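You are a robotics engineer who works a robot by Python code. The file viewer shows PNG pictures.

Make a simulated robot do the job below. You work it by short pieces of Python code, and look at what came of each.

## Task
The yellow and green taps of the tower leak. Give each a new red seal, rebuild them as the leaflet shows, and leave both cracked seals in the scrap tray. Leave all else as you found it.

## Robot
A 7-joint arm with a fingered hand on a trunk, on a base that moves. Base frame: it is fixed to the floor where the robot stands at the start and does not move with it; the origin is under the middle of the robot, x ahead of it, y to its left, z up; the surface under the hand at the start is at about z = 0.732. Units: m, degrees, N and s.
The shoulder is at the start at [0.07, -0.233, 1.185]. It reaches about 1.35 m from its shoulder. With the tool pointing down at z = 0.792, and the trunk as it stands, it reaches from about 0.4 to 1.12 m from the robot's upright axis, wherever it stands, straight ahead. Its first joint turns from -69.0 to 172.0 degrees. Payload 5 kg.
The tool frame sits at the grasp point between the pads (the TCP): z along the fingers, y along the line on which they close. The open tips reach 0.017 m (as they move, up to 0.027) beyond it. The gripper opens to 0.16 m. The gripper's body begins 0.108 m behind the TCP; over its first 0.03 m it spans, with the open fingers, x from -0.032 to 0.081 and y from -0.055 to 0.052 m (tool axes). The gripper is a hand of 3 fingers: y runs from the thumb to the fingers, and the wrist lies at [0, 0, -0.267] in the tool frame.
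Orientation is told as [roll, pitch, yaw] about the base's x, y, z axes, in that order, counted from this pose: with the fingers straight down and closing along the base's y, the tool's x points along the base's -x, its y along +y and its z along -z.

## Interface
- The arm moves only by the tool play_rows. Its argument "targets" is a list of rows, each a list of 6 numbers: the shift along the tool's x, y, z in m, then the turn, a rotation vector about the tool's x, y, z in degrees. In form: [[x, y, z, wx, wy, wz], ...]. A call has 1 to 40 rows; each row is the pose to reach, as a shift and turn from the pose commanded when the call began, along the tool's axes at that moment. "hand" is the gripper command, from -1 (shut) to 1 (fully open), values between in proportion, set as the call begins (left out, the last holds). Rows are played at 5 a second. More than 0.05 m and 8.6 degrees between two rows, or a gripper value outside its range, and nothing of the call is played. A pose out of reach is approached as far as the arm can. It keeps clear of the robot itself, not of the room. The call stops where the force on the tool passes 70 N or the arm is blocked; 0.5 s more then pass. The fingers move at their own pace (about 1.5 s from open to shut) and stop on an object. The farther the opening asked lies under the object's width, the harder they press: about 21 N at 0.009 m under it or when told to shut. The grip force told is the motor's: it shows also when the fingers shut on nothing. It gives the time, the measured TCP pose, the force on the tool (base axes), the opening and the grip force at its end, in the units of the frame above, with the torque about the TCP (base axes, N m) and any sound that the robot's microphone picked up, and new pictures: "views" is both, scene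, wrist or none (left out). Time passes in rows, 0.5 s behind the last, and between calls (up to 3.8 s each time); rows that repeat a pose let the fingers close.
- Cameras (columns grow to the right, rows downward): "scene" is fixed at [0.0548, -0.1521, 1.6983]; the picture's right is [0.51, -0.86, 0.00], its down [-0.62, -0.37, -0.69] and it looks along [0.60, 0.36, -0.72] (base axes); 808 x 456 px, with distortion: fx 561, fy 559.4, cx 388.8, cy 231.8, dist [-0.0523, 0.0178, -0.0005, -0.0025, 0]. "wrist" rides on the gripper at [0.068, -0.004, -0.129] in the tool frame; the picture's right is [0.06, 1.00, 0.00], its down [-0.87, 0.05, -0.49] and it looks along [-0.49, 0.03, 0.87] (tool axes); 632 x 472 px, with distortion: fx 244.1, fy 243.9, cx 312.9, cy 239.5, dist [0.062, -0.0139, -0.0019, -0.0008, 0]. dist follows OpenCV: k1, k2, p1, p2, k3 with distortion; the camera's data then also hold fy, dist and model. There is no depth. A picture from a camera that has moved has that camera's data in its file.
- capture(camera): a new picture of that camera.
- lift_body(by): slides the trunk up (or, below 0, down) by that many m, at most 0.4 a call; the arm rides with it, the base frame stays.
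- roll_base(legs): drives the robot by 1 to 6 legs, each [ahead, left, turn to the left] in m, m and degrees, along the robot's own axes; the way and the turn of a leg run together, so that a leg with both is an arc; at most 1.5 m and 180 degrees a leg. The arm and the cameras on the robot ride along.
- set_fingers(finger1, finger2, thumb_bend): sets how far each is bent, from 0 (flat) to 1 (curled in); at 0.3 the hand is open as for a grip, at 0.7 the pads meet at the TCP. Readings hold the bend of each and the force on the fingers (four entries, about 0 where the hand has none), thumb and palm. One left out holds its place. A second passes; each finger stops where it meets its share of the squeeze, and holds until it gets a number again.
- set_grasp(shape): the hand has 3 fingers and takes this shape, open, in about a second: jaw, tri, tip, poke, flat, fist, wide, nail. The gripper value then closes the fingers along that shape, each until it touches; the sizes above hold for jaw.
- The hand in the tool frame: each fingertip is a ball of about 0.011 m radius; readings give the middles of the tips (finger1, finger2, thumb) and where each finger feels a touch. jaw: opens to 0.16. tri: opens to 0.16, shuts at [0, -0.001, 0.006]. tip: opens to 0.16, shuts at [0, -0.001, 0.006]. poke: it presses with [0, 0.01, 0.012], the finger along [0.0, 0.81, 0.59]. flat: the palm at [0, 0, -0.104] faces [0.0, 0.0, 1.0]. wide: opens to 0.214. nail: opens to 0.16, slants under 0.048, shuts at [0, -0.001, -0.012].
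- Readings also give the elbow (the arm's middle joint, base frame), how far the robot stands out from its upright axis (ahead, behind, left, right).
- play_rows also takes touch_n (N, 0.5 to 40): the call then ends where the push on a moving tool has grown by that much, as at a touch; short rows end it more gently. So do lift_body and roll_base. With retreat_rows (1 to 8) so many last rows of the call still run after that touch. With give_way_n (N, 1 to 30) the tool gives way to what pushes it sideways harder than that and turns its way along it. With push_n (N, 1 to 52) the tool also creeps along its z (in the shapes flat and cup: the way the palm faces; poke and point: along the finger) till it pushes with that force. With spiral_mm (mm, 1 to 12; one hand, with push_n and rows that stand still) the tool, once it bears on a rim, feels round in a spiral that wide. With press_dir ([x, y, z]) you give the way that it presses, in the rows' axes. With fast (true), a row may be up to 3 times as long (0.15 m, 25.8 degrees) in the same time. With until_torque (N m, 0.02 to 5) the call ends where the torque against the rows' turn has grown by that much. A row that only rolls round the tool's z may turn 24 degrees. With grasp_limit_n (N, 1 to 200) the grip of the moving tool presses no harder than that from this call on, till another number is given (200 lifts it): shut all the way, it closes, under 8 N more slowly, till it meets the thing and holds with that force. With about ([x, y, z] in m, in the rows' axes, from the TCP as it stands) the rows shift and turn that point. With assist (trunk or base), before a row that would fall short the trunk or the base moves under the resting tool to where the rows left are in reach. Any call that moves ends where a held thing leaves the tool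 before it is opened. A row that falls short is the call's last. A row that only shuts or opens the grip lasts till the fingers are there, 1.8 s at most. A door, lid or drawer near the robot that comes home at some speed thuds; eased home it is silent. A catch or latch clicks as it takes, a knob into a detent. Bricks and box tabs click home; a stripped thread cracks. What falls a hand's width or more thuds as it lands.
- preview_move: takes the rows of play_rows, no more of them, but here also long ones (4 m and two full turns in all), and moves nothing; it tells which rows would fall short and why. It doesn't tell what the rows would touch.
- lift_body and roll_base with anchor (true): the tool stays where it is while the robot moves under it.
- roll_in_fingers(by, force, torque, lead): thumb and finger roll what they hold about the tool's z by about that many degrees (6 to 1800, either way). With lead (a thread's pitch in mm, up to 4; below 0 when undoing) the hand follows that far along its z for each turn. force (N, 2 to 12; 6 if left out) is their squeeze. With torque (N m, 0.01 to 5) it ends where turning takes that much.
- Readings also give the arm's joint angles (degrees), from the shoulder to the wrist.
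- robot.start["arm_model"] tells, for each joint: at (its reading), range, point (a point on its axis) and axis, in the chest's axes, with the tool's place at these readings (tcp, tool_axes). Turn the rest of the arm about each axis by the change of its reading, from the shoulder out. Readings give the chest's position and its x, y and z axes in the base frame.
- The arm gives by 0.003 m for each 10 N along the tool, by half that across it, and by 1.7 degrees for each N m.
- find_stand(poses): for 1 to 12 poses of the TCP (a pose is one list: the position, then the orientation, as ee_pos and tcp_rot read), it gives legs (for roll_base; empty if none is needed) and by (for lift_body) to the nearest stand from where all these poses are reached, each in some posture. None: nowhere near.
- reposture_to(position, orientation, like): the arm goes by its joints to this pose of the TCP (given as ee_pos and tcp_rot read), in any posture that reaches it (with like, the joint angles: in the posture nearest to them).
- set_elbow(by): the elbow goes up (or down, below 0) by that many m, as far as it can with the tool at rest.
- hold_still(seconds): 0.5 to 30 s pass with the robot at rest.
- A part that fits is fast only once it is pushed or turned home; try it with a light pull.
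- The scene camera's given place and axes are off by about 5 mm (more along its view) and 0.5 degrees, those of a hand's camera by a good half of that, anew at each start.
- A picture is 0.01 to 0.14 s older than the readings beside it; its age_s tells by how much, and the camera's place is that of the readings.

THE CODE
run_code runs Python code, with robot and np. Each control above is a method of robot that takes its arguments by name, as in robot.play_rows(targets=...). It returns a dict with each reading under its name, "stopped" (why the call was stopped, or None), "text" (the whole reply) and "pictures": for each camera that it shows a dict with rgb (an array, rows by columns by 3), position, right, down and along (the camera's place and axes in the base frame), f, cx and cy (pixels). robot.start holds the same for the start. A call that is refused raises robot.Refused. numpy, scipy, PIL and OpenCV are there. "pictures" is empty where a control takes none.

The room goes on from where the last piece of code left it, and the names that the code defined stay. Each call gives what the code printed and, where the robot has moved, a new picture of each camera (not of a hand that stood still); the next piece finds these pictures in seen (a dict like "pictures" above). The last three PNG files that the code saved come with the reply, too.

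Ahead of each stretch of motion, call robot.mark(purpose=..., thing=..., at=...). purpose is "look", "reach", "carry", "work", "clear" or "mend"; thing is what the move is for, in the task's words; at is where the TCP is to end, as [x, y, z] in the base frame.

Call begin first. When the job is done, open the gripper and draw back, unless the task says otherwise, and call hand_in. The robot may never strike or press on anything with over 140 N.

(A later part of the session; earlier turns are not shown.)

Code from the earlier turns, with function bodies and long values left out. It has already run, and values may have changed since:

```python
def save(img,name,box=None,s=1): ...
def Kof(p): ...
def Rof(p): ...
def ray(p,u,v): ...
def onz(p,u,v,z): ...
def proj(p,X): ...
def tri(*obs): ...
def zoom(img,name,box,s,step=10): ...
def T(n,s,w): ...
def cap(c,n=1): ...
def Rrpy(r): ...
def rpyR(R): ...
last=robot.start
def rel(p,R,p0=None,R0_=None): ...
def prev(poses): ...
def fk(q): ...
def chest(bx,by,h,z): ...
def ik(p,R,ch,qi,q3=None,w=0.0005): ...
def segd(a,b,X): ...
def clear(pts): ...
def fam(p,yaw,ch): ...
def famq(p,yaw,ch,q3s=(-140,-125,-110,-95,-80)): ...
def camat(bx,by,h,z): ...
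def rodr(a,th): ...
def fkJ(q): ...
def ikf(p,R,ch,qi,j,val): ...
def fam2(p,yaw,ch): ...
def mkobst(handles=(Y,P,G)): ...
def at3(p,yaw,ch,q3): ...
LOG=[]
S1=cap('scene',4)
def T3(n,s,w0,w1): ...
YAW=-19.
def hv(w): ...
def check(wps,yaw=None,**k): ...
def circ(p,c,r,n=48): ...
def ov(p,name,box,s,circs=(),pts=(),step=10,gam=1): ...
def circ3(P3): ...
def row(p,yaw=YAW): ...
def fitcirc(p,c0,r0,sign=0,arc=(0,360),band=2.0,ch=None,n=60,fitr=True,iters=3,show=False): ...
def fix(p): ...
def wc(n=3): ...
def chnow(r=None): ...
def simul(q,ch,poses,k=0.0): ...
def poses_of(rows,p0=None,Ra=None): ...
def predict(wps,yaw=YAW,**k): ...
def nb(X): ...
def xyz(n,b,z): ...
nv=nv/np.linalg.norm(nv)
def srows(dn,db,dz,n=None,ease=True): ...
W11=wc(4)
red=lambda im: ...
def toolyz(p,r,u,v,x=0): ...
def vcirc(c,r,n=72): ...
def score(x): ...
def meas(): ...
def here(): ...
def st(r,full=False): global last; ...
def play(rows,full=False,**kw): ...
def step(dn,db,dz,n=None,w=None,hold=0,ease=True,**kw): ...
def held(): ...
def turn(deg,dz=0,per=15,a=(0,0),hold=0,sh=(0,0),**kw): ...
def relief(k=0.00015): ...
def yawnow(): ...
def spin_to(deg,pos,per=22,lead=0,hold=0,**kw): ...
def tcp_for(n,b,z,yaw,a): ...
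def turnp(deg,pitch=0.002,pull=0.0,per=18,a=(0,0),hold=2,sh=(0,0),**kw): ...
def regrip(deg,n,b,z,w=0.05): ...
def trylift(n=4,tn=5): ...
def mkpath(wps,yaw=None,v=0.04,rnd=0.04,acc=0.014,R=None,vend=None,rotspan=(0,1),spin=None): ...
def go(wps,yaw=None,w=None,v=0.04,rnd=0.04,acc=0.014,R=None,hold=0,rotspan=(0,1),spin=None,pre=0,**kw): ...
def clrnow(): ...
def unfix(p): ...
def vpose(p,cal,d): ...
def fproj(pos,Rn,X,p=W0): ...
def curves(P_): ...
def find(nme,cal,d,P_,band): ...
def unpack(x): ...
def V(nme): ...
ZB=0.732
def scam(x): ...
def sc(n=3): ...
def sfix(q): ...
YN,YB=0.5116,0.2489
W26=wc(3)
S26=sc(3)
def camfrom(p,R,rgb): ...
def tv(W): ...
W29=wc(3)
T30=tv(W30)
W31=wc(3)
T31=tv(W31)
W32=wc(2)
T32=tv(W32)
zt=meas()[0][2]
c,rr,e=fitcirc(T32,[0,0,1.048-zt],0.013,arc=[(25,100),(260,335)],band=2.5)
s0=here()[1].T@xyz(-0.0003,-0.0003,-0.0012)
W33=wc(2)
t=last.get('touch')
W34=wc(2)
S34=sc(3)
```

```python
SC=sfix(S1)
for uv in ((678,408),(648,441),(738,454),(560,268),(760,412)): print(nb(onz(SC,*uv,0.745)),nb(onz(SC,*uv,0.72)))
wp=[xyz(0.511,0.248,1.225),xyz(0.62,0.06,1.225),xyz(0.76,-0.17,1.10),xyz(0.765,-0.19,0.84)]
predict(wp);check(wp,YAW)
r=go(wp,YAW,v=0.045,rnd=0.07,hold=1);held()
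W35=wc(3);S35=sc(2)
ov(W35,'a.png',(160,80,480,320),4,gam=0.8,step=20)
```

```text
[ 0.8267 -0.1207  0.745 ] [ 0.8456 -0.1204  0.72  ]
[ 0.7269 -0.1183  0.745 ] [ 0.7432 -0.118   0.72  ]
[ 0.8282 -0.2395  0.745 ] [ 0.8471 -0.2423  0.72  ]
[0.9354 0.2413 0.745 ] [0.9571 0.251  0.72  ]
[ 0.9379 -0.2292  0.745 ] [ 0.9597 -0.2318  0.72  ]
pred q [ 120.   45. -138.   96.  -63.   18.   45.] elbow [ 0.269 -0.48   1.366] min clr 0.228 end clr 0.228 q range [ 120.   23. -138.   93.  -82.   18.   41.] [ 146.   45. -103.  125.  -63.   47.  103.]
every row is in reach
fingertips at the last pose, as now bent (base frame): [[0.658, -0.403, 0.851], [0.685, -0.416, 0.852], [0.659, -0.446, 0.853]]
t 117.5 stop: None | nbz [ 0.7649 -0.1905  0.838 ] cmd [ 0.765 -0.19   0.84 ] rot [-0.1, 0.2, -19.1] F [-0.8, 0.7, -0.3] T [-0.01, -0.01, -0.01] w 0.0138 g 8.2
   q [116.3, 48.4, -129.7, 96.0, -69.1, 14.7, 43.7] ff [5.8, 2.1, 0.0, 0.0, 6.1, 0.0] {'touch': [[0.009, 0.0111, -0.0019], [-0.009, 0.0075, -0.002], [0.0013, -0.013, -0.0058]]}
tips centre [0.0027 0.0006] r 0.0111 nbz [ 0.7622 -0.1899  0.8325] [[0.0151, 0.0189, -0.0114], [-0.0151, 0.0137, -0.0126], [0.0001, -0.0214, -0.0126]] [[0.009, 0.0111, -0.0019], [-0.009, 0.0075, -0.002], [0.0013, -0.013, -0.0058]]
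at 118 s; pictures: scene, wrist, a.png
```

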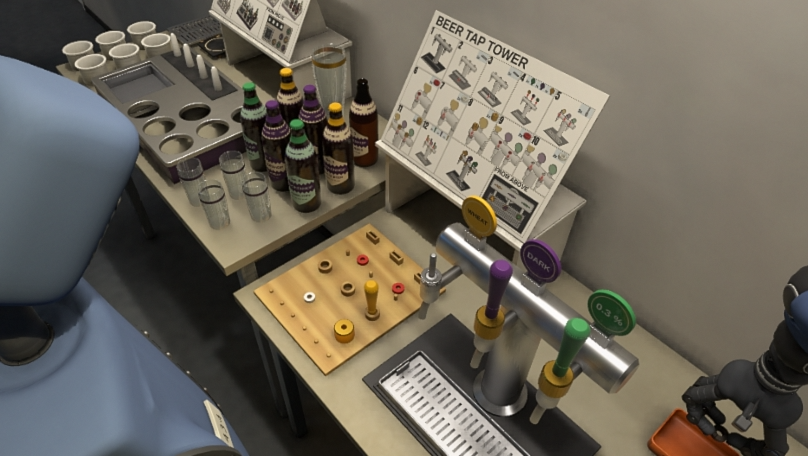

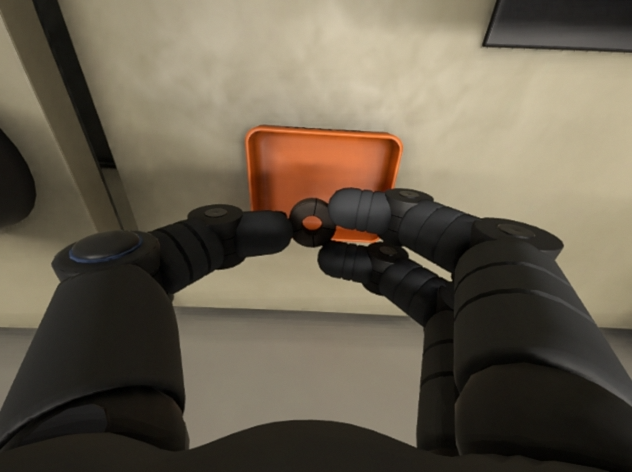

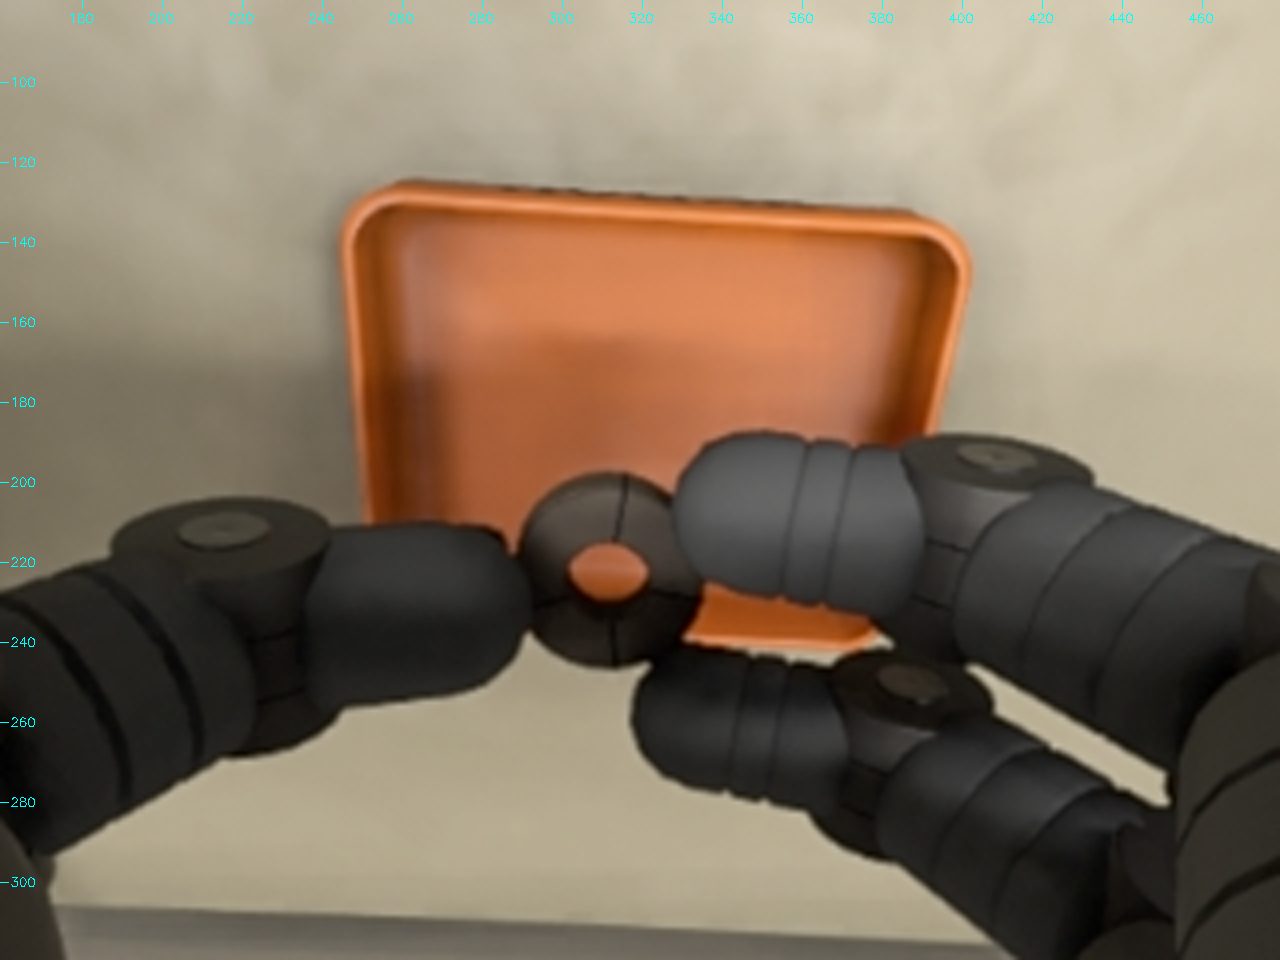

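```python
X,e=tri((W35,398.5,139),(SC,648.5,441));print(nb(X),e)
for z in (0.742,0.75):
    print(z,[nb(onz(W35,*uv,z)) for uv in ((247,150),(399,155),(322,131.5),(350,240.5))])
T35=tv(W35)
for uv,x in (((188,217),0.011),((433,200),0.026),((242,215),0.011),((385,196),0.026),((215,212),0.011),((409,194),0.026)):
    o,d=ray(T35,*uv);t=(-x-o@nv)/(d@nv);print(uv,nb(o+d*t))
```

```text
[ 0.7287 -0.1188  0.7434] [0.0001, 0.0001]
0.742 [array([ 0.745 , -0.2474,  0.742 ]), array([ 0.7416, -0.1147,  0.742 ]), array([ 0.7264, -0.1834,  0.742 ]), array([ 0.8297, -0.1458,  0.742 ])]
0.75 [array([ 0.7435, -0.2454,  0.75  ]), array([ 0.7403, -0.1174,  0.75  ]), array([ 0.7256, -0.1836,  0.75  ]), array([ 0.8252, -0.1474,  0.75  ])]
(188, 217) [-0.011  -0.0562  0.0263]
(433, 200) [-0.026  0.052  0.026]
(242, 215) [-0.011  -0.0337  0.0204]
(385, 196) [-0.026   0.0316  0.024 ]
(215, 212) [-0.011  -0.0469  0.0189]
(409, 194) [-0.026   0.0438  0.0193]
at 118 s; pictures: none, as the robot has not moved
```

```python
r=go([xyz(0.790,-0.181,0.79),xyz(0.790,-0.181,0.7445)],YAW,v=0.03,acc=0.01,hold=1)
robot.mark(purpose='clear',thing='cracked seal of the yellow tap',at=list(xyz(0.78,-0.18,0.85)))
r=play([[0]*6]*2,hand=hv(0.026))
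W36=wc(2);print(last['fingertips'],last.get('touch'))
```

```text
t 119.2 stop: None | nbz [ 0.7925 -0.1805  0.7435] cmd [ 0.79   -0.181   0.7445] rot [-0.1, 0.1, -19.0] F [0.4, -1.1, 1.1] T [0.02, 0.02, -0.02] w 0.0129 g 8.1
   q [106.1, 45.9, -126.8, 90.0, -65.0, 10.7, 42.3] ff [6.1, 1.9, 0.0, 0.1, 6.2, 0.0] {'touch': [[0.0093, 0.011, -0.0027], [-0.0091, 0.008, -0.0019], [0.0019, -0.0145, -0.006]]}
t 120.8 stop: None | nbz [ 0.7927 -0.1808  0.7432] cmd [ 0.79   -0.181   0.7445] rot [-0.1, 0.1, -19.0] F [0.2, 0.0, -0.9] T [-0.03, -0.04, -0.03] w 0.0254 g 0.0
   q [106.1, 45.9, -126.8, 90.0, -65.0, 10.7, 42.3] ff [0.0, 0.0, 0.0, 0.0, 0.0, 0.0] {'mean force': [0.01, -0.09, -0.01]}
[[0.0151, 0.0244, -0.0107], [-0.0152, 0.0234, -0.0116], [-0.0004, -0.025, -0.0126]] None
at 121 s; pictures: scene, wrist
```

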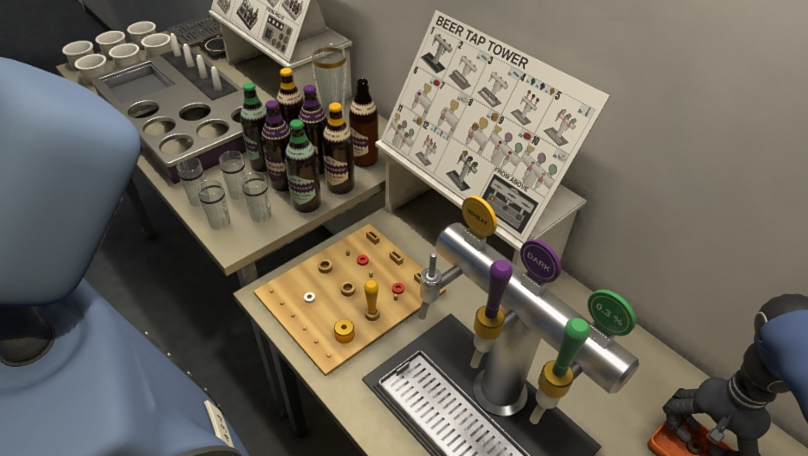

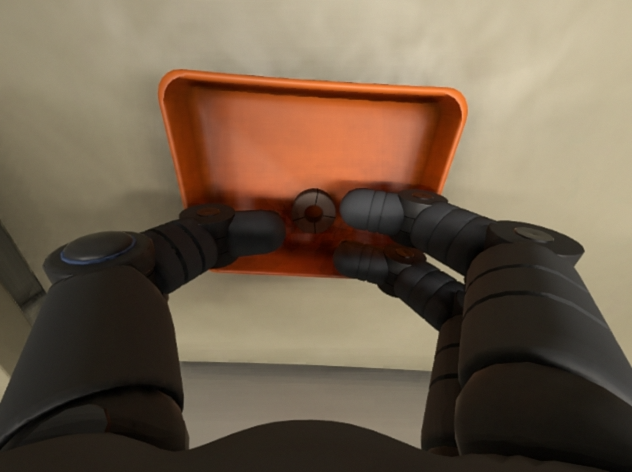

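```python
r27=[r_ for r_ in LOG if abs(r_['time']-94.7)<0.06][0];r26=[r_ for r_ in LOG if abs(r_['time']-92.7)<0.06][0]
def intool(X,r_): return Rrpy(r_['tcp_rot']).T@(X-np.array(r_['ee_pos']))
def Wt(W,r_): return camfrom(np.array(r_['ee_pos']),Rrpy(r_['tcp_rot']),W['rgb'])
zoom((255*(W26['rgb']/255.)**0.45).astype(np.uint8),'a.png',(20,170,320,310),5)
zoom((255*(W26['rgb']/255.)**0.45).astype(np.uint8),'b.png',(320,170,620,330),5)
zoom((255*(S26['rgb']/255.)**0.4).astype(np.uint8),'c.png',(380,205,490,305),11)
```

```text
at 121 s; pictures: a.png, b.png, c.png
```

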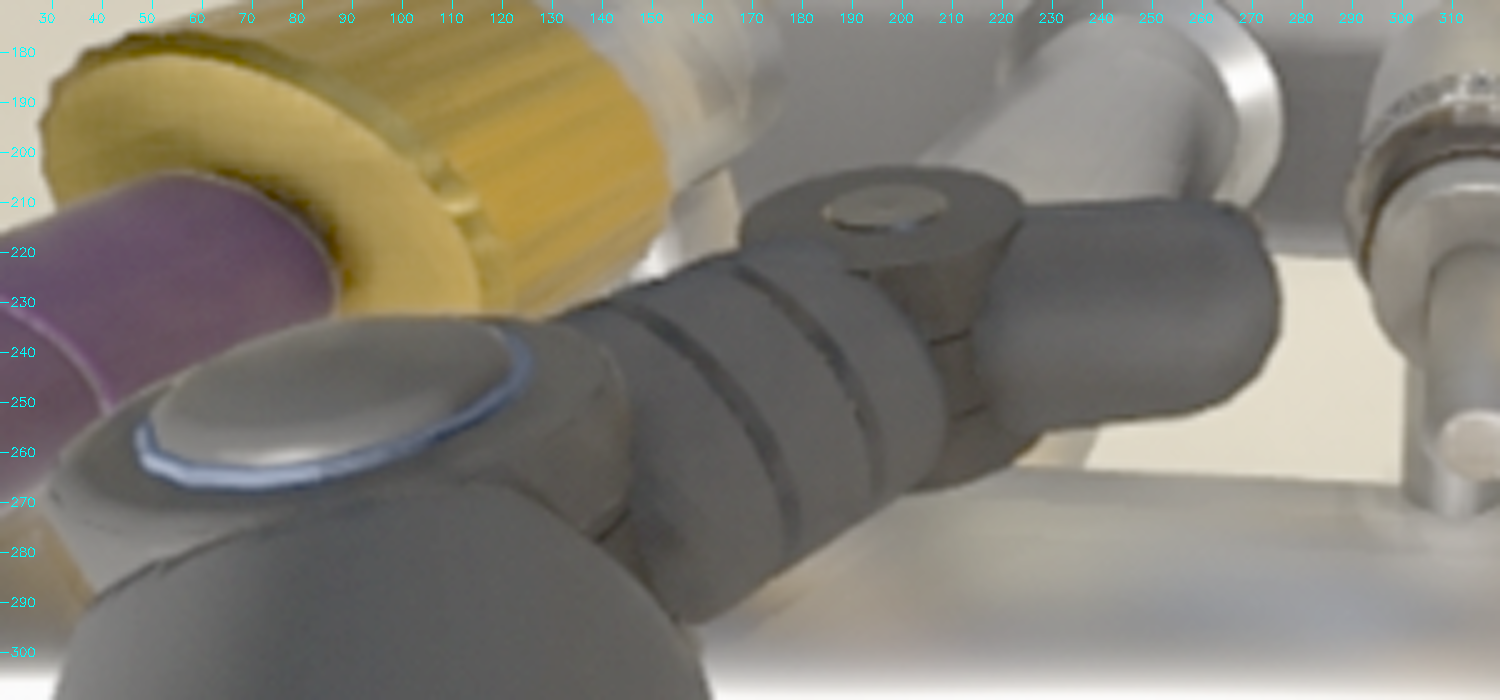

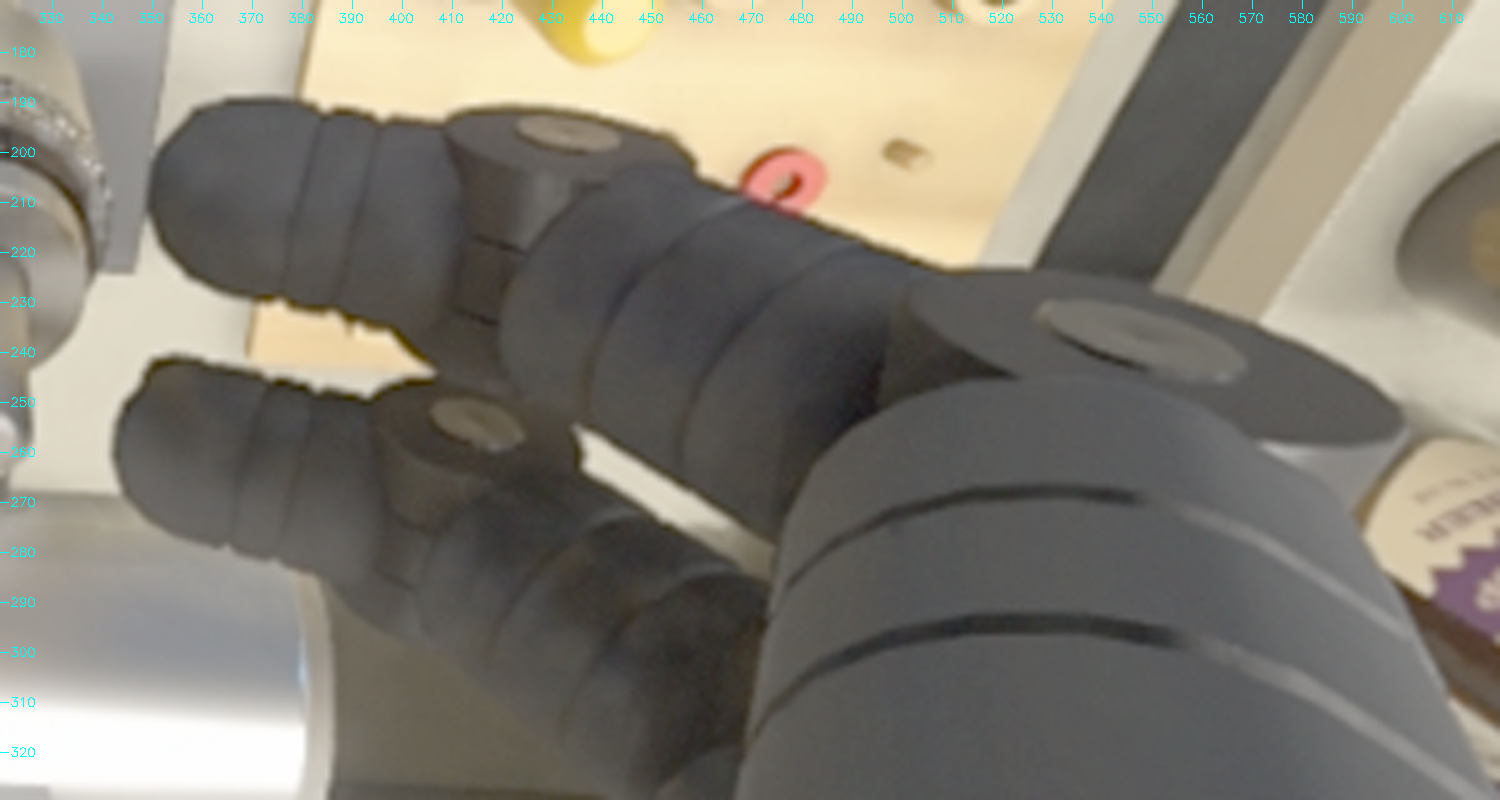

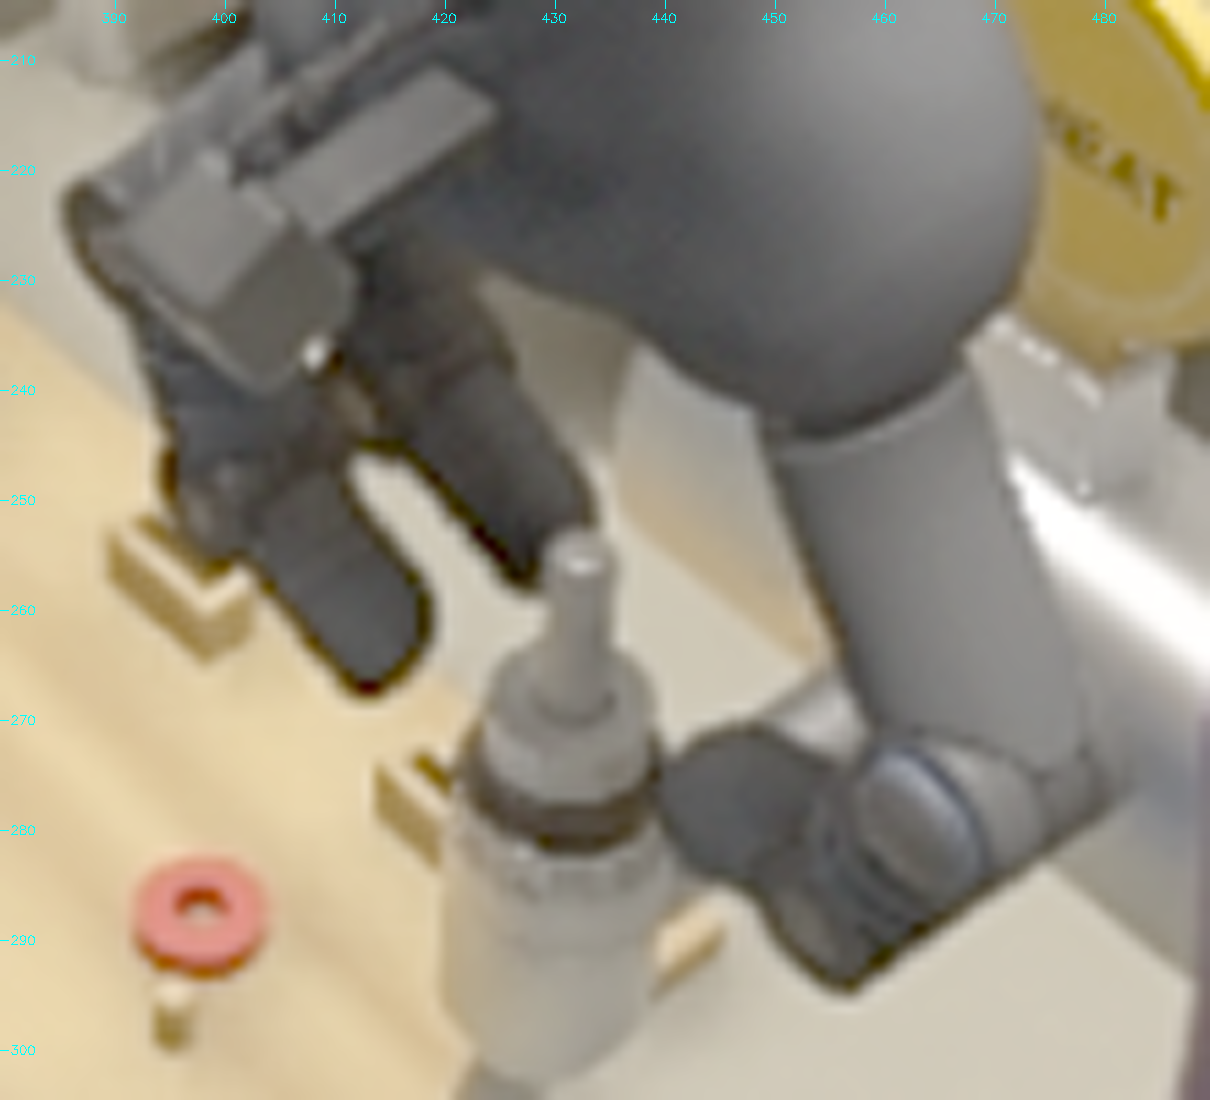

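```python
Wx=Wt(W26,r26)
for nme,w_,s_ in (('thumb DIP',(196.8,210.8),(452.3,287.5)),('thumb PIP',(86,250),(463,279.5)),('f1 DIP',(433.3,195.8),(398.3,250.5)),('f1 PIP',(548,237.5),(388,226))):
    X,e=tri((Wx,*w_),(S26,*s_));print(nme,intool(X,r26),e)
# finger 1 and 2 joint faces are 0.03 apart in x
Tt=camfrom(np.zeros(3),np.eye(3),None);T2=dict(Tt);T2['position']=Tt['position']+[0.03,0,0]
print('DIP by pair',tri((Tt,433.3,195.8),(T2,415.3,254.7)))
# peg heights
print('peg top',nb(tri((W11,310.5,215.3),(W29,*[0,0]))[0]) if 0 else '')
zoom(W29['rgb'],'a.png',(170,290,420,440),6)
```

```text
thumb DIP [ 0.0126 -0.0531 -0.0242] [0.0007, 0.0007]
thumb PIP [ 0.0138 -0.0714 -0.061 ] [0.0002, 0.0002]
f1 DIP [ 0.0295  0.0477 -0.032 ] [0.0007, 0.0007]
f1 PIP [ 0.024   0.0784 -0.0554] [0.0012, 0.0012]
DIP by pair (array([ 0.0282,  0.0513, -0.027 ]), [0.0002, 0.0002])
peg top
at 121 s; pictures: a.png
```

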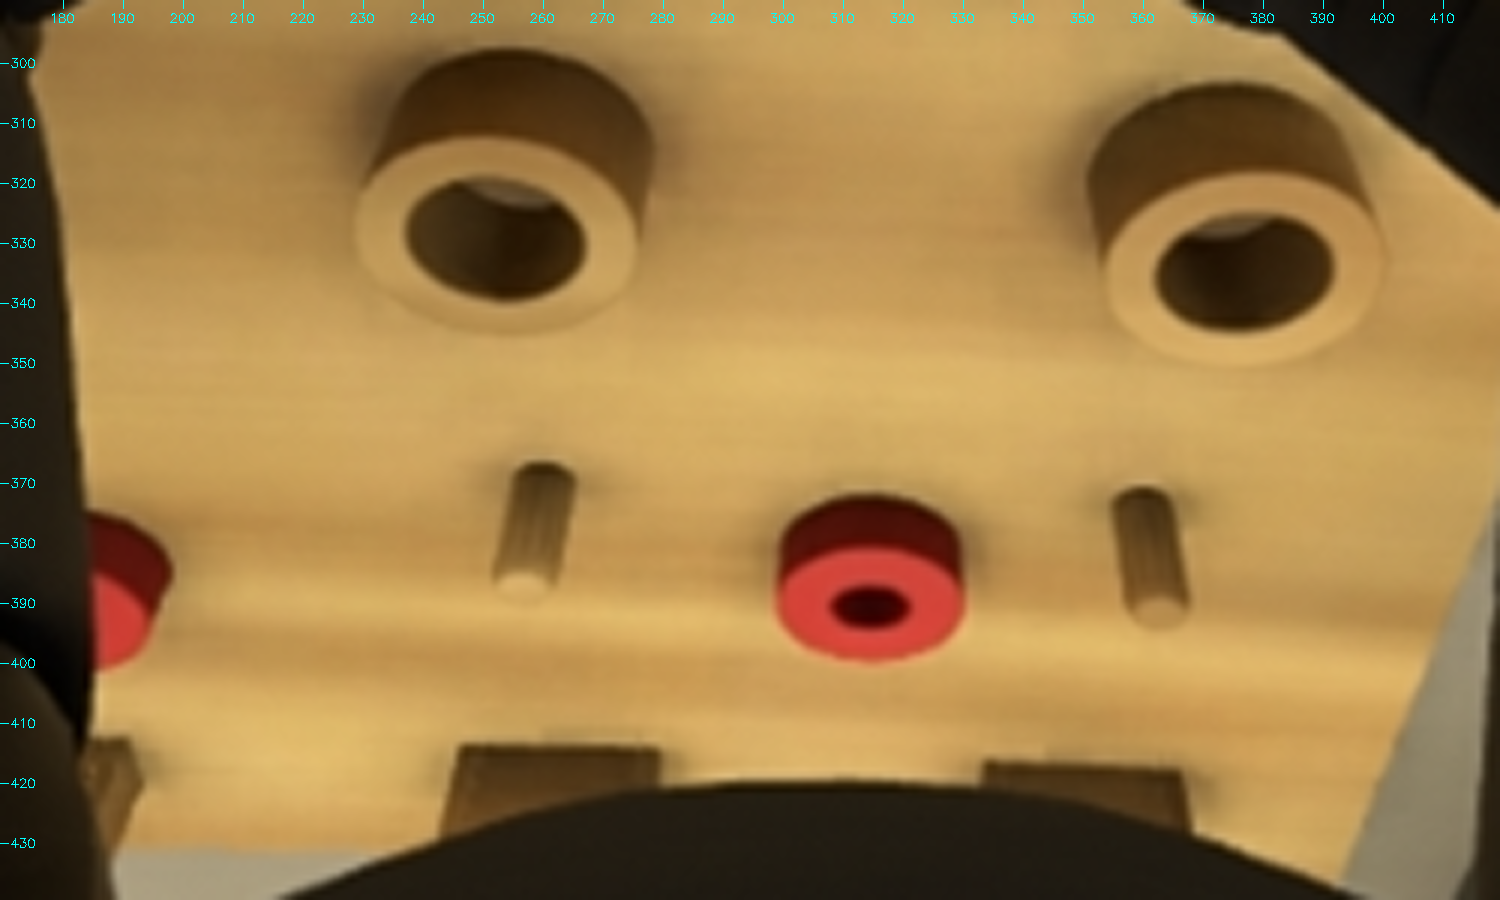

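```python
W29c=W29
b0=onz(W29c,260,369.5,ZB);print('peg',nb(b0));o,d=ray(W29c,256.7,386.8);t=(b0-o)@nv/(d@nv);print('peg top',nb(o+d*t))
b0=onz(W29c,359.8,373.5,ZB);print('peg',nb(b0));o,d=ray(W29c,362.3,391.3);t=(b0-o)@nv/(d@nv);print('peg top',nb(o+d*t))
b0=onz(W29c,314.7,371.7,ZB);print('seal front',nb(b0));o,d=ray(W29c,314.7,380.7);t=(b0-o)@nv/(d@nv);print('seal top',nb(o+d*t))
print('slot front',[nb(onz(W29c,*uv,ZB)) for uv in ((246.3,413.3),(279.7,414),(333,416),(366.5,417.7))])
def handsph(w):
    S=[];e=(w-0.0355)/2
    def chain(P_):
        for (a,ra),(b,rb) in zip(P_[:-1],P_[1:]):
            for t in np.linspace(0,1,7): S.append([*(np.array(a)*(1-t)+np.array(b)*t),ra*(1-t)+rb*t])
    chain([((0,-0.030-e,-0.013),0.0115),((0,-0.053-e,-0.024),0.0135),((0,-0.072-e*.6,-0.061),0.016),((0,-0.04,-0.115),0.018)])
    for x in (0.015,-0.015):
        chain([((x,0.028+e,-0.0115),0.011),((x,0.051+e,-0.028),0.013),((x,0.075+e*.6,-0.057),0.015),((x,0.04,-0.115),0.016)])
        for dx in (-0.005,0.005):S.append([x+dx,0.022+e,-0.003,0.003])
    S+=[[0.068,-0.003,-0.126,0.018],[0.045,0,-0.135,0.015],[0,0.02,-0.14,0.036],[0,-0.02,-0.14,0.036]]
    return np.array(S)
def dcyl(X,n,b,r,h):
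    dr=np.hypot(X[:,0]-n,X[:,1]-b)-r;dz=X[:,2]-h;return np.where((dr>0)&(dz>0),np.hypot(dr,dz),np.maximum(dr,dz))
def dbox(X,n0,n1,b0,b1,h):
    d=np.c_[np.maximum(n0-X[:,0],X[:,0]-n1),np.maximum(b0-X[:,1],X[:,1]-b1),X[:,2]-h];return np.linalg.norm(np.maximum(d,0),axis=1)+np.minimum(d.max(1),0)
def scan(n,b,handles,ws=(0.014,0.025,0.036),z=0.002,ths=range(-100,141,10)):
    for th in ths:
        c,s=np.cos(np.radians(th)),np.sin(np.radians(th));S=np.vstack([handsph(w) for w in ws])
        X=np.c_[n-c*S[:,0]-s*S[:,1],b-s*S[:,0]+c*S[:,1],z-S[:,2]];r=S[:,3]
        pg=min((dcyl(X,0.5945,bb,0.0037,0.017)-r).min() for bb in(0.424,0.5092,0.5945))
        sl=min((dbox(X,0.663,0.68,bb-0.017,bb+0.017,0.016)-r).min() for bb in(0.424,0.5092,0.5945))
        rg=min((dcyl(X,0.5318,bb,0.016,0.014)-r).min() for bb in(0.424,0.5092,0.5945))
        hd=min([(dcyl(X,0.5318,bb,0.015,0.3)-r).min() for bb in handles]or[9])
        print(th,'peg %.4f slot %.4f ring %.4f handle %.4f'%(pg,sl,rg,hd))
print('sealA');scan(0.6106,0.5563,[0.424])
print('sealB');scan(0.6186,0.4407,[0.424,0.5945])
```

```text
peg [0.6001 0.5073 0.732 ]
peg top [0.6001 0.5076 0.7464]
peg [0.5999 0.5939 0.732 ]
peg top [0.5999 0.5935 0.7467]
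seal front [0.6003 0.5546 0.732 ]
seal top [0.6003 0.5546 0.7397]
slot front [array([0.6698, 0.4911, 0.732 ]), array([0.6694, 0.524 , 0.732 ]), array([0.6695, 0.5771, 0.732 ]), array([0.6697, 0.6106, 0.732 ])]
sealA
-100 peg 0.0193 slot 0.0030 ring 0.0126 handle 0.0971
-90 peg 0.0231 slot 0.0011 ring 0.0188 handle 0.0938
-80 peg 0.0220 slot 0.0013 ring 0.0189 handle 0.0890
-70 peg 0.0180 slot 0.0038 ring 0.0140 handle 0.0772
-60 peg 0.0141 slot 0.0032 ring 0.0121 handle 0.0666
-50 peg 0.0098 slot 0.0005 ring 0.0134 handle 0.0581
-40 peg 0.0024 slot 0.0027 ring 0.0179 handle 0.0526
-30 peg -0.0045 slot 0.0066 ring 0.0246 handle 0.0509
-20 peg -0.0075 slot 0.0121 ring 0.0327 handle 0.0532
-10 peg -0.0073 slot 0.0188 ring 0.0416 handle 0.0592
0 peg -0.0097 slot 0.0258 ring 0.0364 handle 0.0681
10 peg -0.0075 slot 0.0297 ring 0.0295 handle 0.0790
20 peg -0.0015 slot 0.0221 ring 0.0223 handle 0.0744
30 peg -0.0042 slot 0.0141 ring 0.0160 handle 0.0651
40 peg -0.0095 slot 0.0072 ring 0.0122 handle 0.0579
50 peg -0.0096 slot 0.0018 ring 0.0113 handle 0.0538
60 peg -0.0050 slot -0.0012 ring 0.0135 handle 0.0531
70 peg 0.0004 slot 0.0022 ring 0.0129 handle 0.0561
80 peg 0.0047 slot 0.0096 ring 0.0112 handle 0.0624
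90 peg 0.0085 slot 0.0097 ring 0.0126 handle 0.0710
100 peg 0.0120 slot 0.0021 ring 0.0149 handle 0.0747
110 peg 0.0085 slot -0.0028 ring 0.0149 handle 0.0635
120 peg 0.0026 slot -0.0017 ring 0.0177 handle 0.0544
130 peg -0.0032 slot 0.0018 ring 0.0151 handle 0.0488
140 peg -0.0060 slot 0.0072 ring 0.0147 handle 0.0475
sealB
-100 peg 0.0052 slot -0.0029 ring 0.0161 handle 0.0022
-90 peg 0.0012 slot -0.0046 ring 0.0111 handle -0.0088
-80 peg -0.0034 slot -0.0057 ring 0.0091 handle -0.0147
-70 peg -0.0081 slot -0.0059 ring 0.0105 handle -0.0104
-60 peg -0.0126 slot -0.0036 ring 0.0150 handle 0.0001
-50 peg -0.0123 slot 0.0021 ring 0.0218 handle 0.0123
-40 peg -0.0078 slot 0.0075 ring 0.0300 handle 0.0230
-30 peg -0.0032 slot 0.0080 ring 0.0389 handle 0.0219
-20 peg 0.0014 slot 0.0078 ring 0.0476 handle 0.0101
-10 peg 0.0054 slot 0.0123 ring 0.0543 handle -0.0010
0 peg 0.0075 slot 0.0191 ring 0.0470 handle -0.0097
10 peg 0.0084 slot 0.0256 ring 0.0396 handle -0.0126
20 peg 0.0125 slot 0.0180 ring 0.0334 handle -0.0073
30 peg 0.0080 slot 0.0100 ring 0.0294 handle 0.0025
40 peg 0.0056 slot 0.0024 ring 0.0286 handle 0.0139
50 peg 0.0016 slot -0.0029 ring 0.0278 handle 0.0231
60 peg -0.0023 slot -0.0048 ring 0.0207 handle 0.0127
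70 peg -0.0058 slot -0.0063 ring 0.0151 handle 0.0004
80 peg -0.0094 slot -0.0069 ring 0.0122 handle -0.0119
90 peg -0.0125 slot -0.0073 ring 0.0123 handle -0.0182
100 peg -0.0121 slot -0.0036 ring 0.0154 handle -0.0110
110 peg -0.0073 slot 0.0031 ring 0.0126 handle -0.0178
120 peg -0.0025 slot 0.0099 ring 0.0120 handle -0.0137
130 peg -0.0028 slot 0.0068 ring 0.0144 handle -0.0019
140 peg -0.0076 slot 0.0043 ring 0.0195 handle 0.0106
at 121 s; pictures: none, as the robot has not moved
```

```python
print('ledge',nb(tri((V('W1'),371,258),(V('W0'),346,315),(SC,375.5,143))[0]))
print('leaflet top',[nb(onz(SC,436,9.5,z)) for z in (1.1,1.15,1.2)])
SA=(0.6106,0.5563)
wp=[xyz(0.78,-0.17,1.05),xyz(0.72,-0.05,1.225),xyz(0.62,0.40,1.225),xyz(SA[0],SA[1],1.0),xyz(*SA,0.785)]
rows=mkpath(wp,YAW+88,v=0.048,rnd=0.1,rotspan=(0.3,0.85));print(len(rows))
o=simul(last['joint angles'],chnow(),poses_of(rows));print([round(clear(x[1]),3) for x in o]);print(o[-1][0].round(),o[-1][1].round(3))
print(robot.preview_move(targets=rows)['text'])
print([nb(p_).round(2).tolist() for p_,_ in poses_of(rows)])
```

```text
ledge [0.7516 0.6742 0.9376]
leaflet top [array([1.0849, 0.8376, 1.1   ]), array([1.0042, 0.7584, 1.15  ]), array([0.9234, 0.6792, 1.2   ])]
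33
[np.float64(0.223), np.float64(0.226), np.float64(0.232), np.float64(0.241), np.float64(0.256), np.float64(0.268), np.float64(0.282), np.float64(0.296), np.float64(0.311), np.float64(0.327), np.float64(0.342), np.float64(0.354), np.float64(0.362), np.float64(0.366), np.float64(0.36), np.float64(0.354), np.float64(0.347), np.float64(0.341), np.float64(0.336), np.float64(0.332), np.float64(0.326), np.float64(0.318), np.float64(0.307), np.float64(0.294), np.float64(0.283), np.float64(0.269), np.float64(0.249), np.float64(0.226), np.float64(0.202), np.float64(0.178), np.float64(0.154), np.float64(0.138), np.float64(0.131)]
[ 107.  -13. -116.   90.  -61.   17.   15.] [[ 0.079  0.085  1.184]
 [ 0.049  0.002  1.183]
 [ 0.209 -0.015  1.233]
 [ 0.592 -0.022  1.33 ]
 [ 0.729  0.335  1.142]
 [ 0.757  0.332  1.052]
 [ 0.757  0.332  0.997]]
every row is in reach
fingertips at the last pose, as now bent (base frame): [[0.729, 0.326, 0.795], [0.741, 0.354, 0.795], [0.78, 0.323, 0.797]]
[[0.79, -0.18, 0.75], [0.79, -0.18, 0.78], [0.79, -0.18, 0.82], [0.79, -0.18, 0.86], [0.78, -0.18, 0.91], [0.78, -0.17, 0.96], [0.78, -0.17, 1.01], [0.77, -0.15, 1.05], [0.76, -0.14, 1.1], [0.75, -0.11, 1.13], [0.74, -0.08, 1.17], [0.72, -0.05, 1.2], [0.71, -0.01, 1.22], [0.7, 0.04, 1.22], [0.69, 0.09, 1.23], [0.68, 0.13, 1.23], [0.67, 0.18, 1.23], [0.66, 0.23, 1.23], [0.65, 0.27, 1.23], [0.64, 0.32, 1.22], [0.63, 0.37, 1.21], [0.62, 0.41, 1.19], [0.62, 0.44, 1.16], [0.62, 0.47, 1.12], [0.61, 0.5, 1.08], [0.61, 0.52, 1.04], [0.61, 0.54, 1.0], [0.61, 0.55, 0.95], [0.61, 0.56, 0.9], [0.61, 0.56, 0.86], [0.61, 0.56, 0.82], [0.61, 0.56, 0.79], [0.61, 0.56, 0.78]]
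at 121 s; pictures: scene, wrist
```

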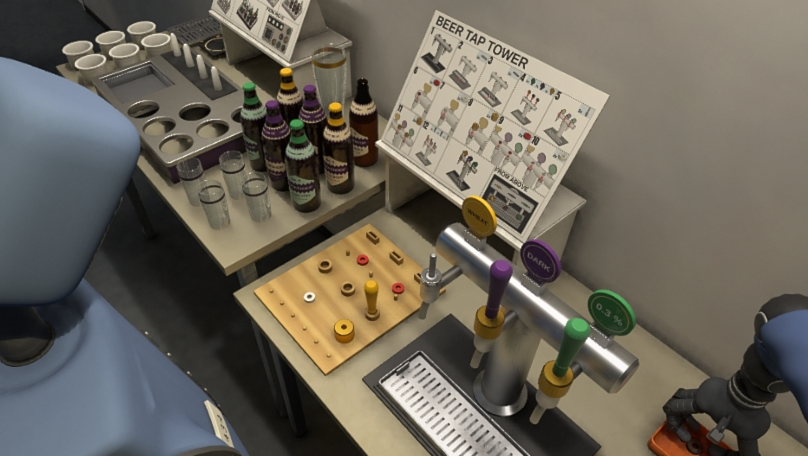

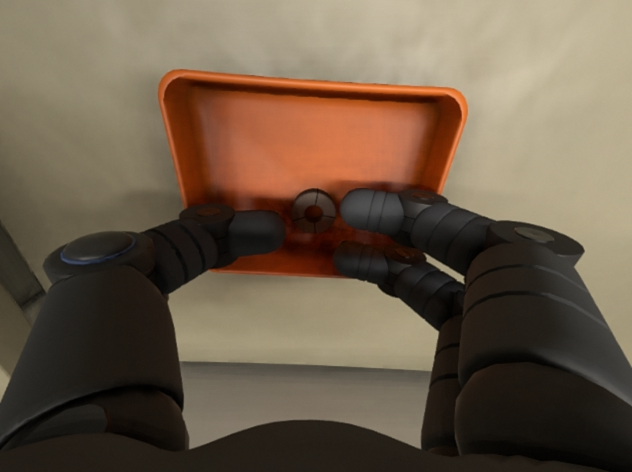

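```python
robot.mark(purpose='reach',thing='new red seal for the yellow tap',at=list(xyz(*SA,0.734)))
r=play(rows+[rows[-1]],hand=hv(0.037));print('clr',clrnow())
def wt(n=3):
    W=wc(n);p,R=meas();q=camfrom(p,R,W['rgb']);q['position']=(q['position']+W['position'])/2;return q
W37=wt();S37=sc(2)
c,rr,e=fitcirc(W37,xyz(*SA,0.740),0.013,ch=red,sign=-1,arc=(-10,170),band=4);print(nb(c),rr,e)
c,rr,e=fitcirc(W37,c,0.013,ch=red,sign=-1,band=2);print(nb(c),rr,e)
ov(W37,'a.png',(210,110,430,310),5,[(c,rr)],gam=0.6)
```

```text
t 128.2 stop: None | nbz [0.6114 0.5582 0.7837] cmd [0.6106 0.5563 0.785 ] rot [0.2, 0.0, 69.1] F [-0.1, 0.6, -0.4] T [0.0, 0.02, -0.02] w 0.0334 g 0.0
   q [111.0, -14.1, -119.1, 91.5, -55.2, 19.4, 17.5] ff [0.0, 0.0, 0.1, 0.0, 0.0, 0.1] 
clr 0.15224890556141954
[0.6122 0.5562 0.74  ] 0.013486485693091379 0.08394200473220931
[0.6123 0.556  0.74  ] 0.013616830862105151 0.11832482123823249
at 128 s; pictures: scene, wrist, a.png
```

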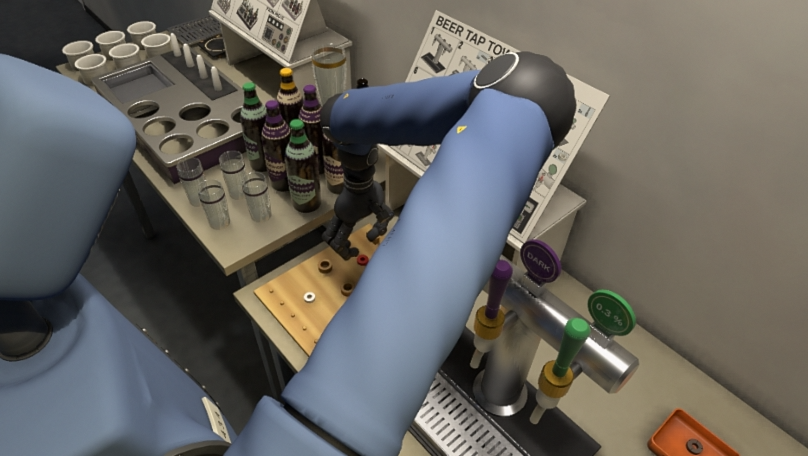

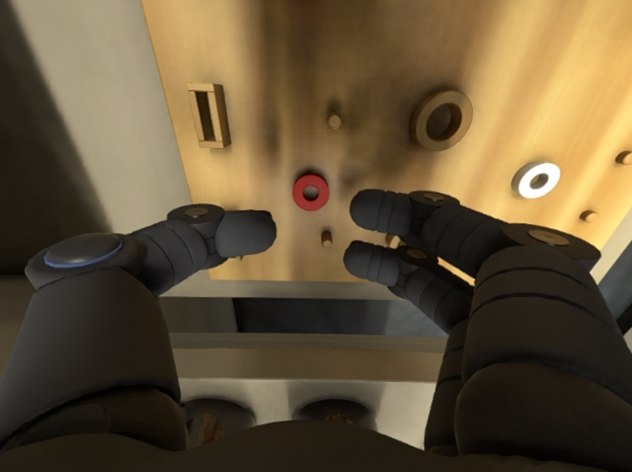

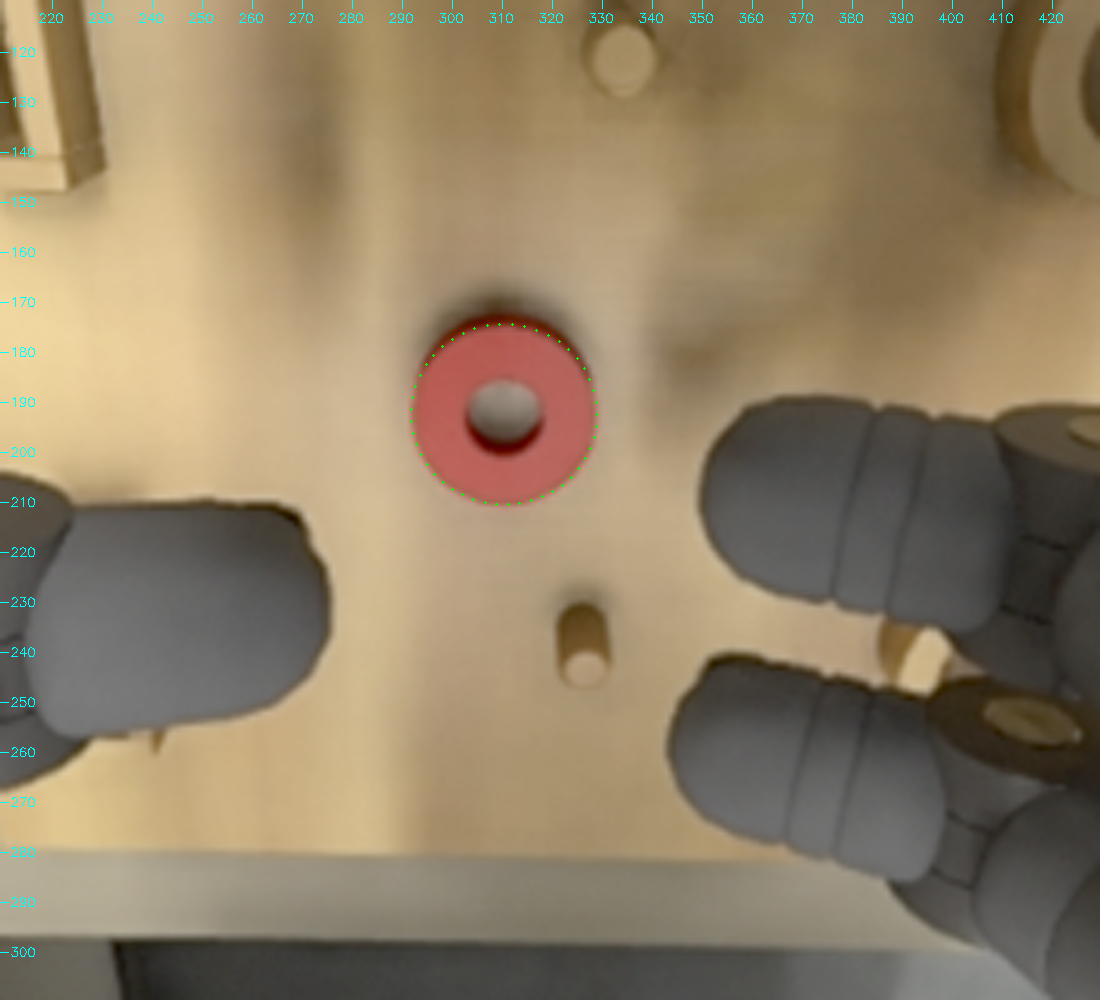

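```python
r=go([xyz(0.6115,0.5555,0.76),xyz(0.6115,0.5555,0.7355)],None,v=0.02,acc=0.008,hold=1)
def sealpos(W,z,guess=None,band=4):
    T=tv(W);g=[0,0,z] if guess is None else guess
    c,rr,e=fitcirc(T,g,0.0133,ch=red,sign=-1,arc=(-100,100),band=band);c,rr,e=fitcirc(T,c,0.0133,ch=red,sign=-1,band=2);return c,rr,e
W38=wt();c,rr,e=sealpos(W38,0.7403-meas()[0][2]);print(nb(c),rr,e,'clr',clrnow())
ov(tv(W38),'a.png',(250,160,390,290),8,[(c,rr)],gam=0.55)
```

```text
t 129.5 stop: None | nbz [0.6122 0.556  0.7345] cmd [0.6115 0.5555 0.7355] rot [0.3, 0.1, 69.1] F [0.2, 0.1, -0.3] T [-0.02, -0.03, 0.02] w 0.0334 g 0.0
   q [105.2, -13.9, -119.1, 89.6, -57.3, 15.0, 15.2] ff [0.1, 0.1, 0.0, 0.1, 0.0, 0.0] 
[0.0005 0.0008 0.0058] 0.0136235809524346 0.1391845289762003 clr 0.10704677470980635
at 130 s; pictures: scene, wrist, a.png
```

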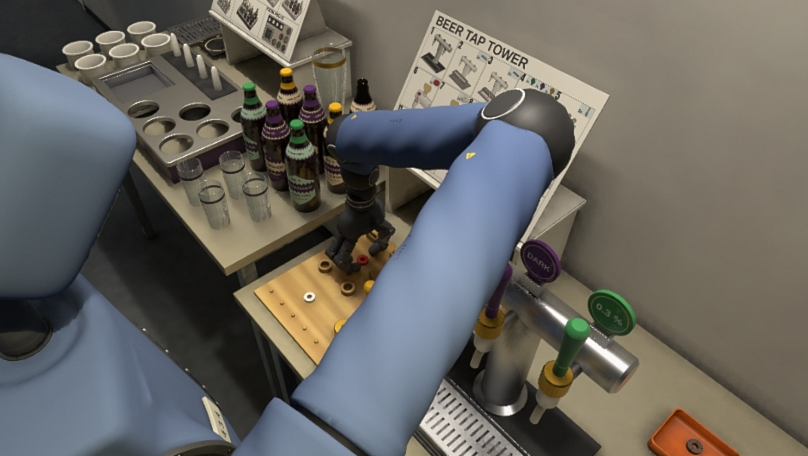

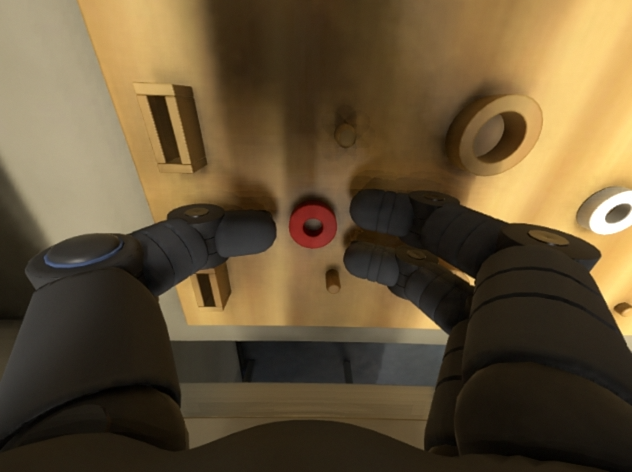

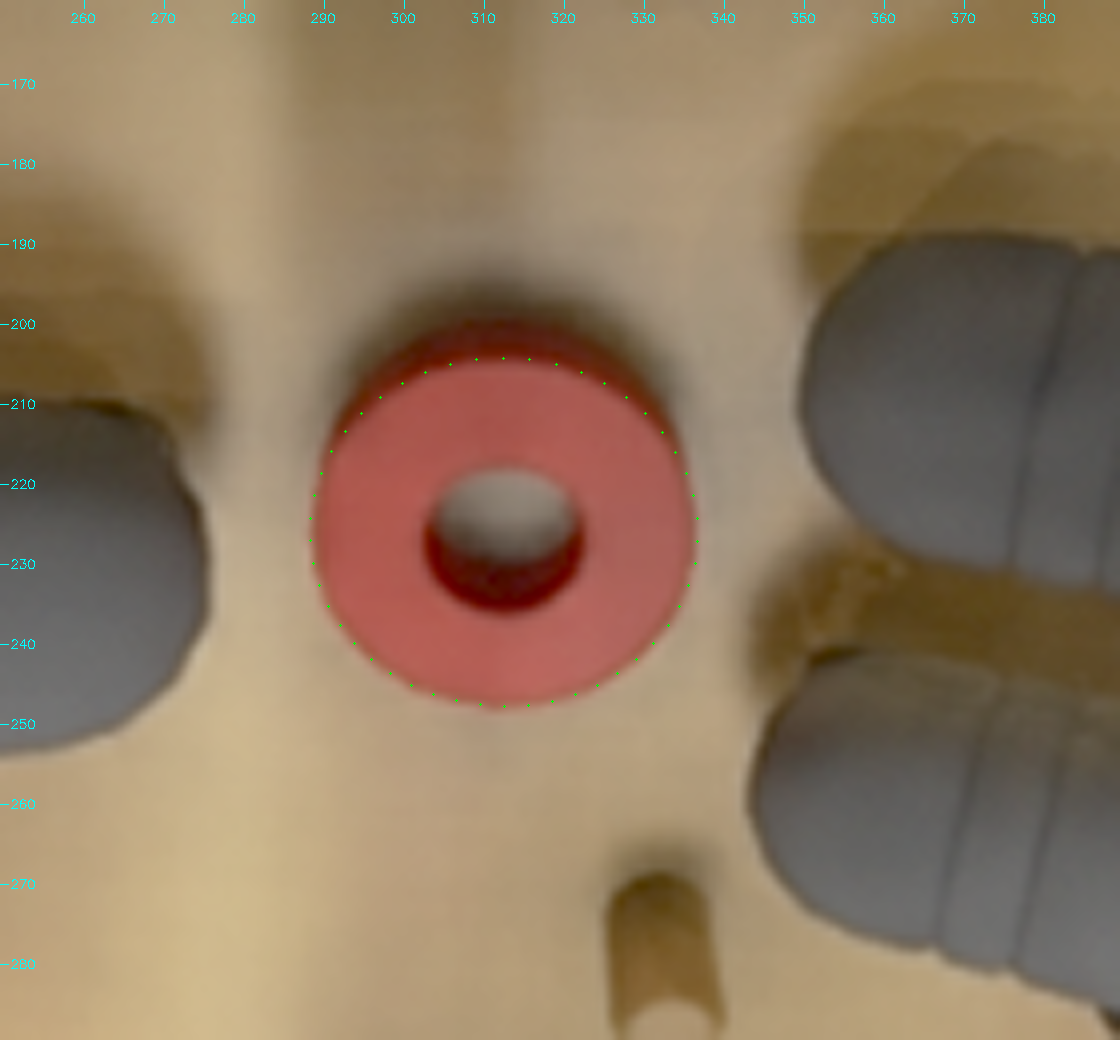

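```python
r=play([[0]*6]*2,hand=-1,grasp_limit_n=8);held()
W39=wt(2);c,rr,e=sealpos(W39,0.0058)
robot.mark(purpose='carry',thing='new red seal onto the stem of the yellow tap',at=list(xyz(YN,YB,1.043)))
t=last.get('touch')
if t and all(x is not None for x in t):
    R=here()[1]
    r=play([[*(R.T@xyz(0,0,z)),0,0,0] for z in (0.004,0.012,0.022,0.035)]);held()
W40=wt(2)
ov(tv(W39),'a.png',(250,160,390,290),8,gam=0.55);ov(tv(W40),'b.png',(250,160,390,290),8,gam=0.55)
```

```text
t 131.3 stop: None | nbz [0.6126 0.556  0.7349] cmd [0.6115 0.5555 0.7355] rot [0.2, 0.0, 69.1] F [-0.2, 0.0, 1.1] T [0.03, -0.03, -0.01] w 0.0138 g 8.5
   q [105.3, -13.9, -119.1, 89.6, -57.2, 14.9, 15.2] ff [4.3, 3.5, 0.0, 0.1, 7.6, 0.0] {'mean force': [-0.1, 0.23, 0.35], 'touch': [[0.009, 0.0095, -0.0025], [-0.009, 0.0097, -0.0025], [-0.0034, -0.013, -0.0032]]}
tips centre [0.0003 0.0011] r 0.0108 nbz [0.6114 0.5557 0.7294] [[0.0153, 0.017, -0.0115], [-0.0144, 0.0172, -0.0124], [0.0001, -0.0207, -0.0132]] [[0.009, 0.0095, -0.0025], [-0.009, 0.0097, -0.0025], [-0.0034, -0.013, -0.0032]]
t 132.5 stop: None | nbz [0.6123 0.5561 0.77  ] cmd [0.6115 0.5555 0.7705] rot [0.2, 0.0, 69.1] F [0.1, 0.3, 0.1] T [0.02, 0.04, -0.01] w 0.0137 g 7.5
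   q [107.5, -13.0, -117.1, 90.7, -58.7, 16.6, 15.4] ff [4.2, 3.6, 0.0, 0.0, 6.9, 0.1] {'touch': [[0.0089, 0.0104, -0.001], [-0.0099, 0.0101, -0.0022], [-0.0018, -0.0128, -0.0027]]}
tips centre [0.0003 0.0011] r 0.0108 nbz [0.6112 0.5558 0.7645] [[0.0153, 0.017, -0.0115], [-0.0144, 0.0172, -0.0124], [0.0001, -0.0207, -0.0132]] [[0.0089, 0.0104, -0.001], [-0.0099, 0.0101, -0.0022], [-0.0018, -0.0128, -0.0027]]
at 133 s; pictures: scene, wrist, a.png, b.png
```

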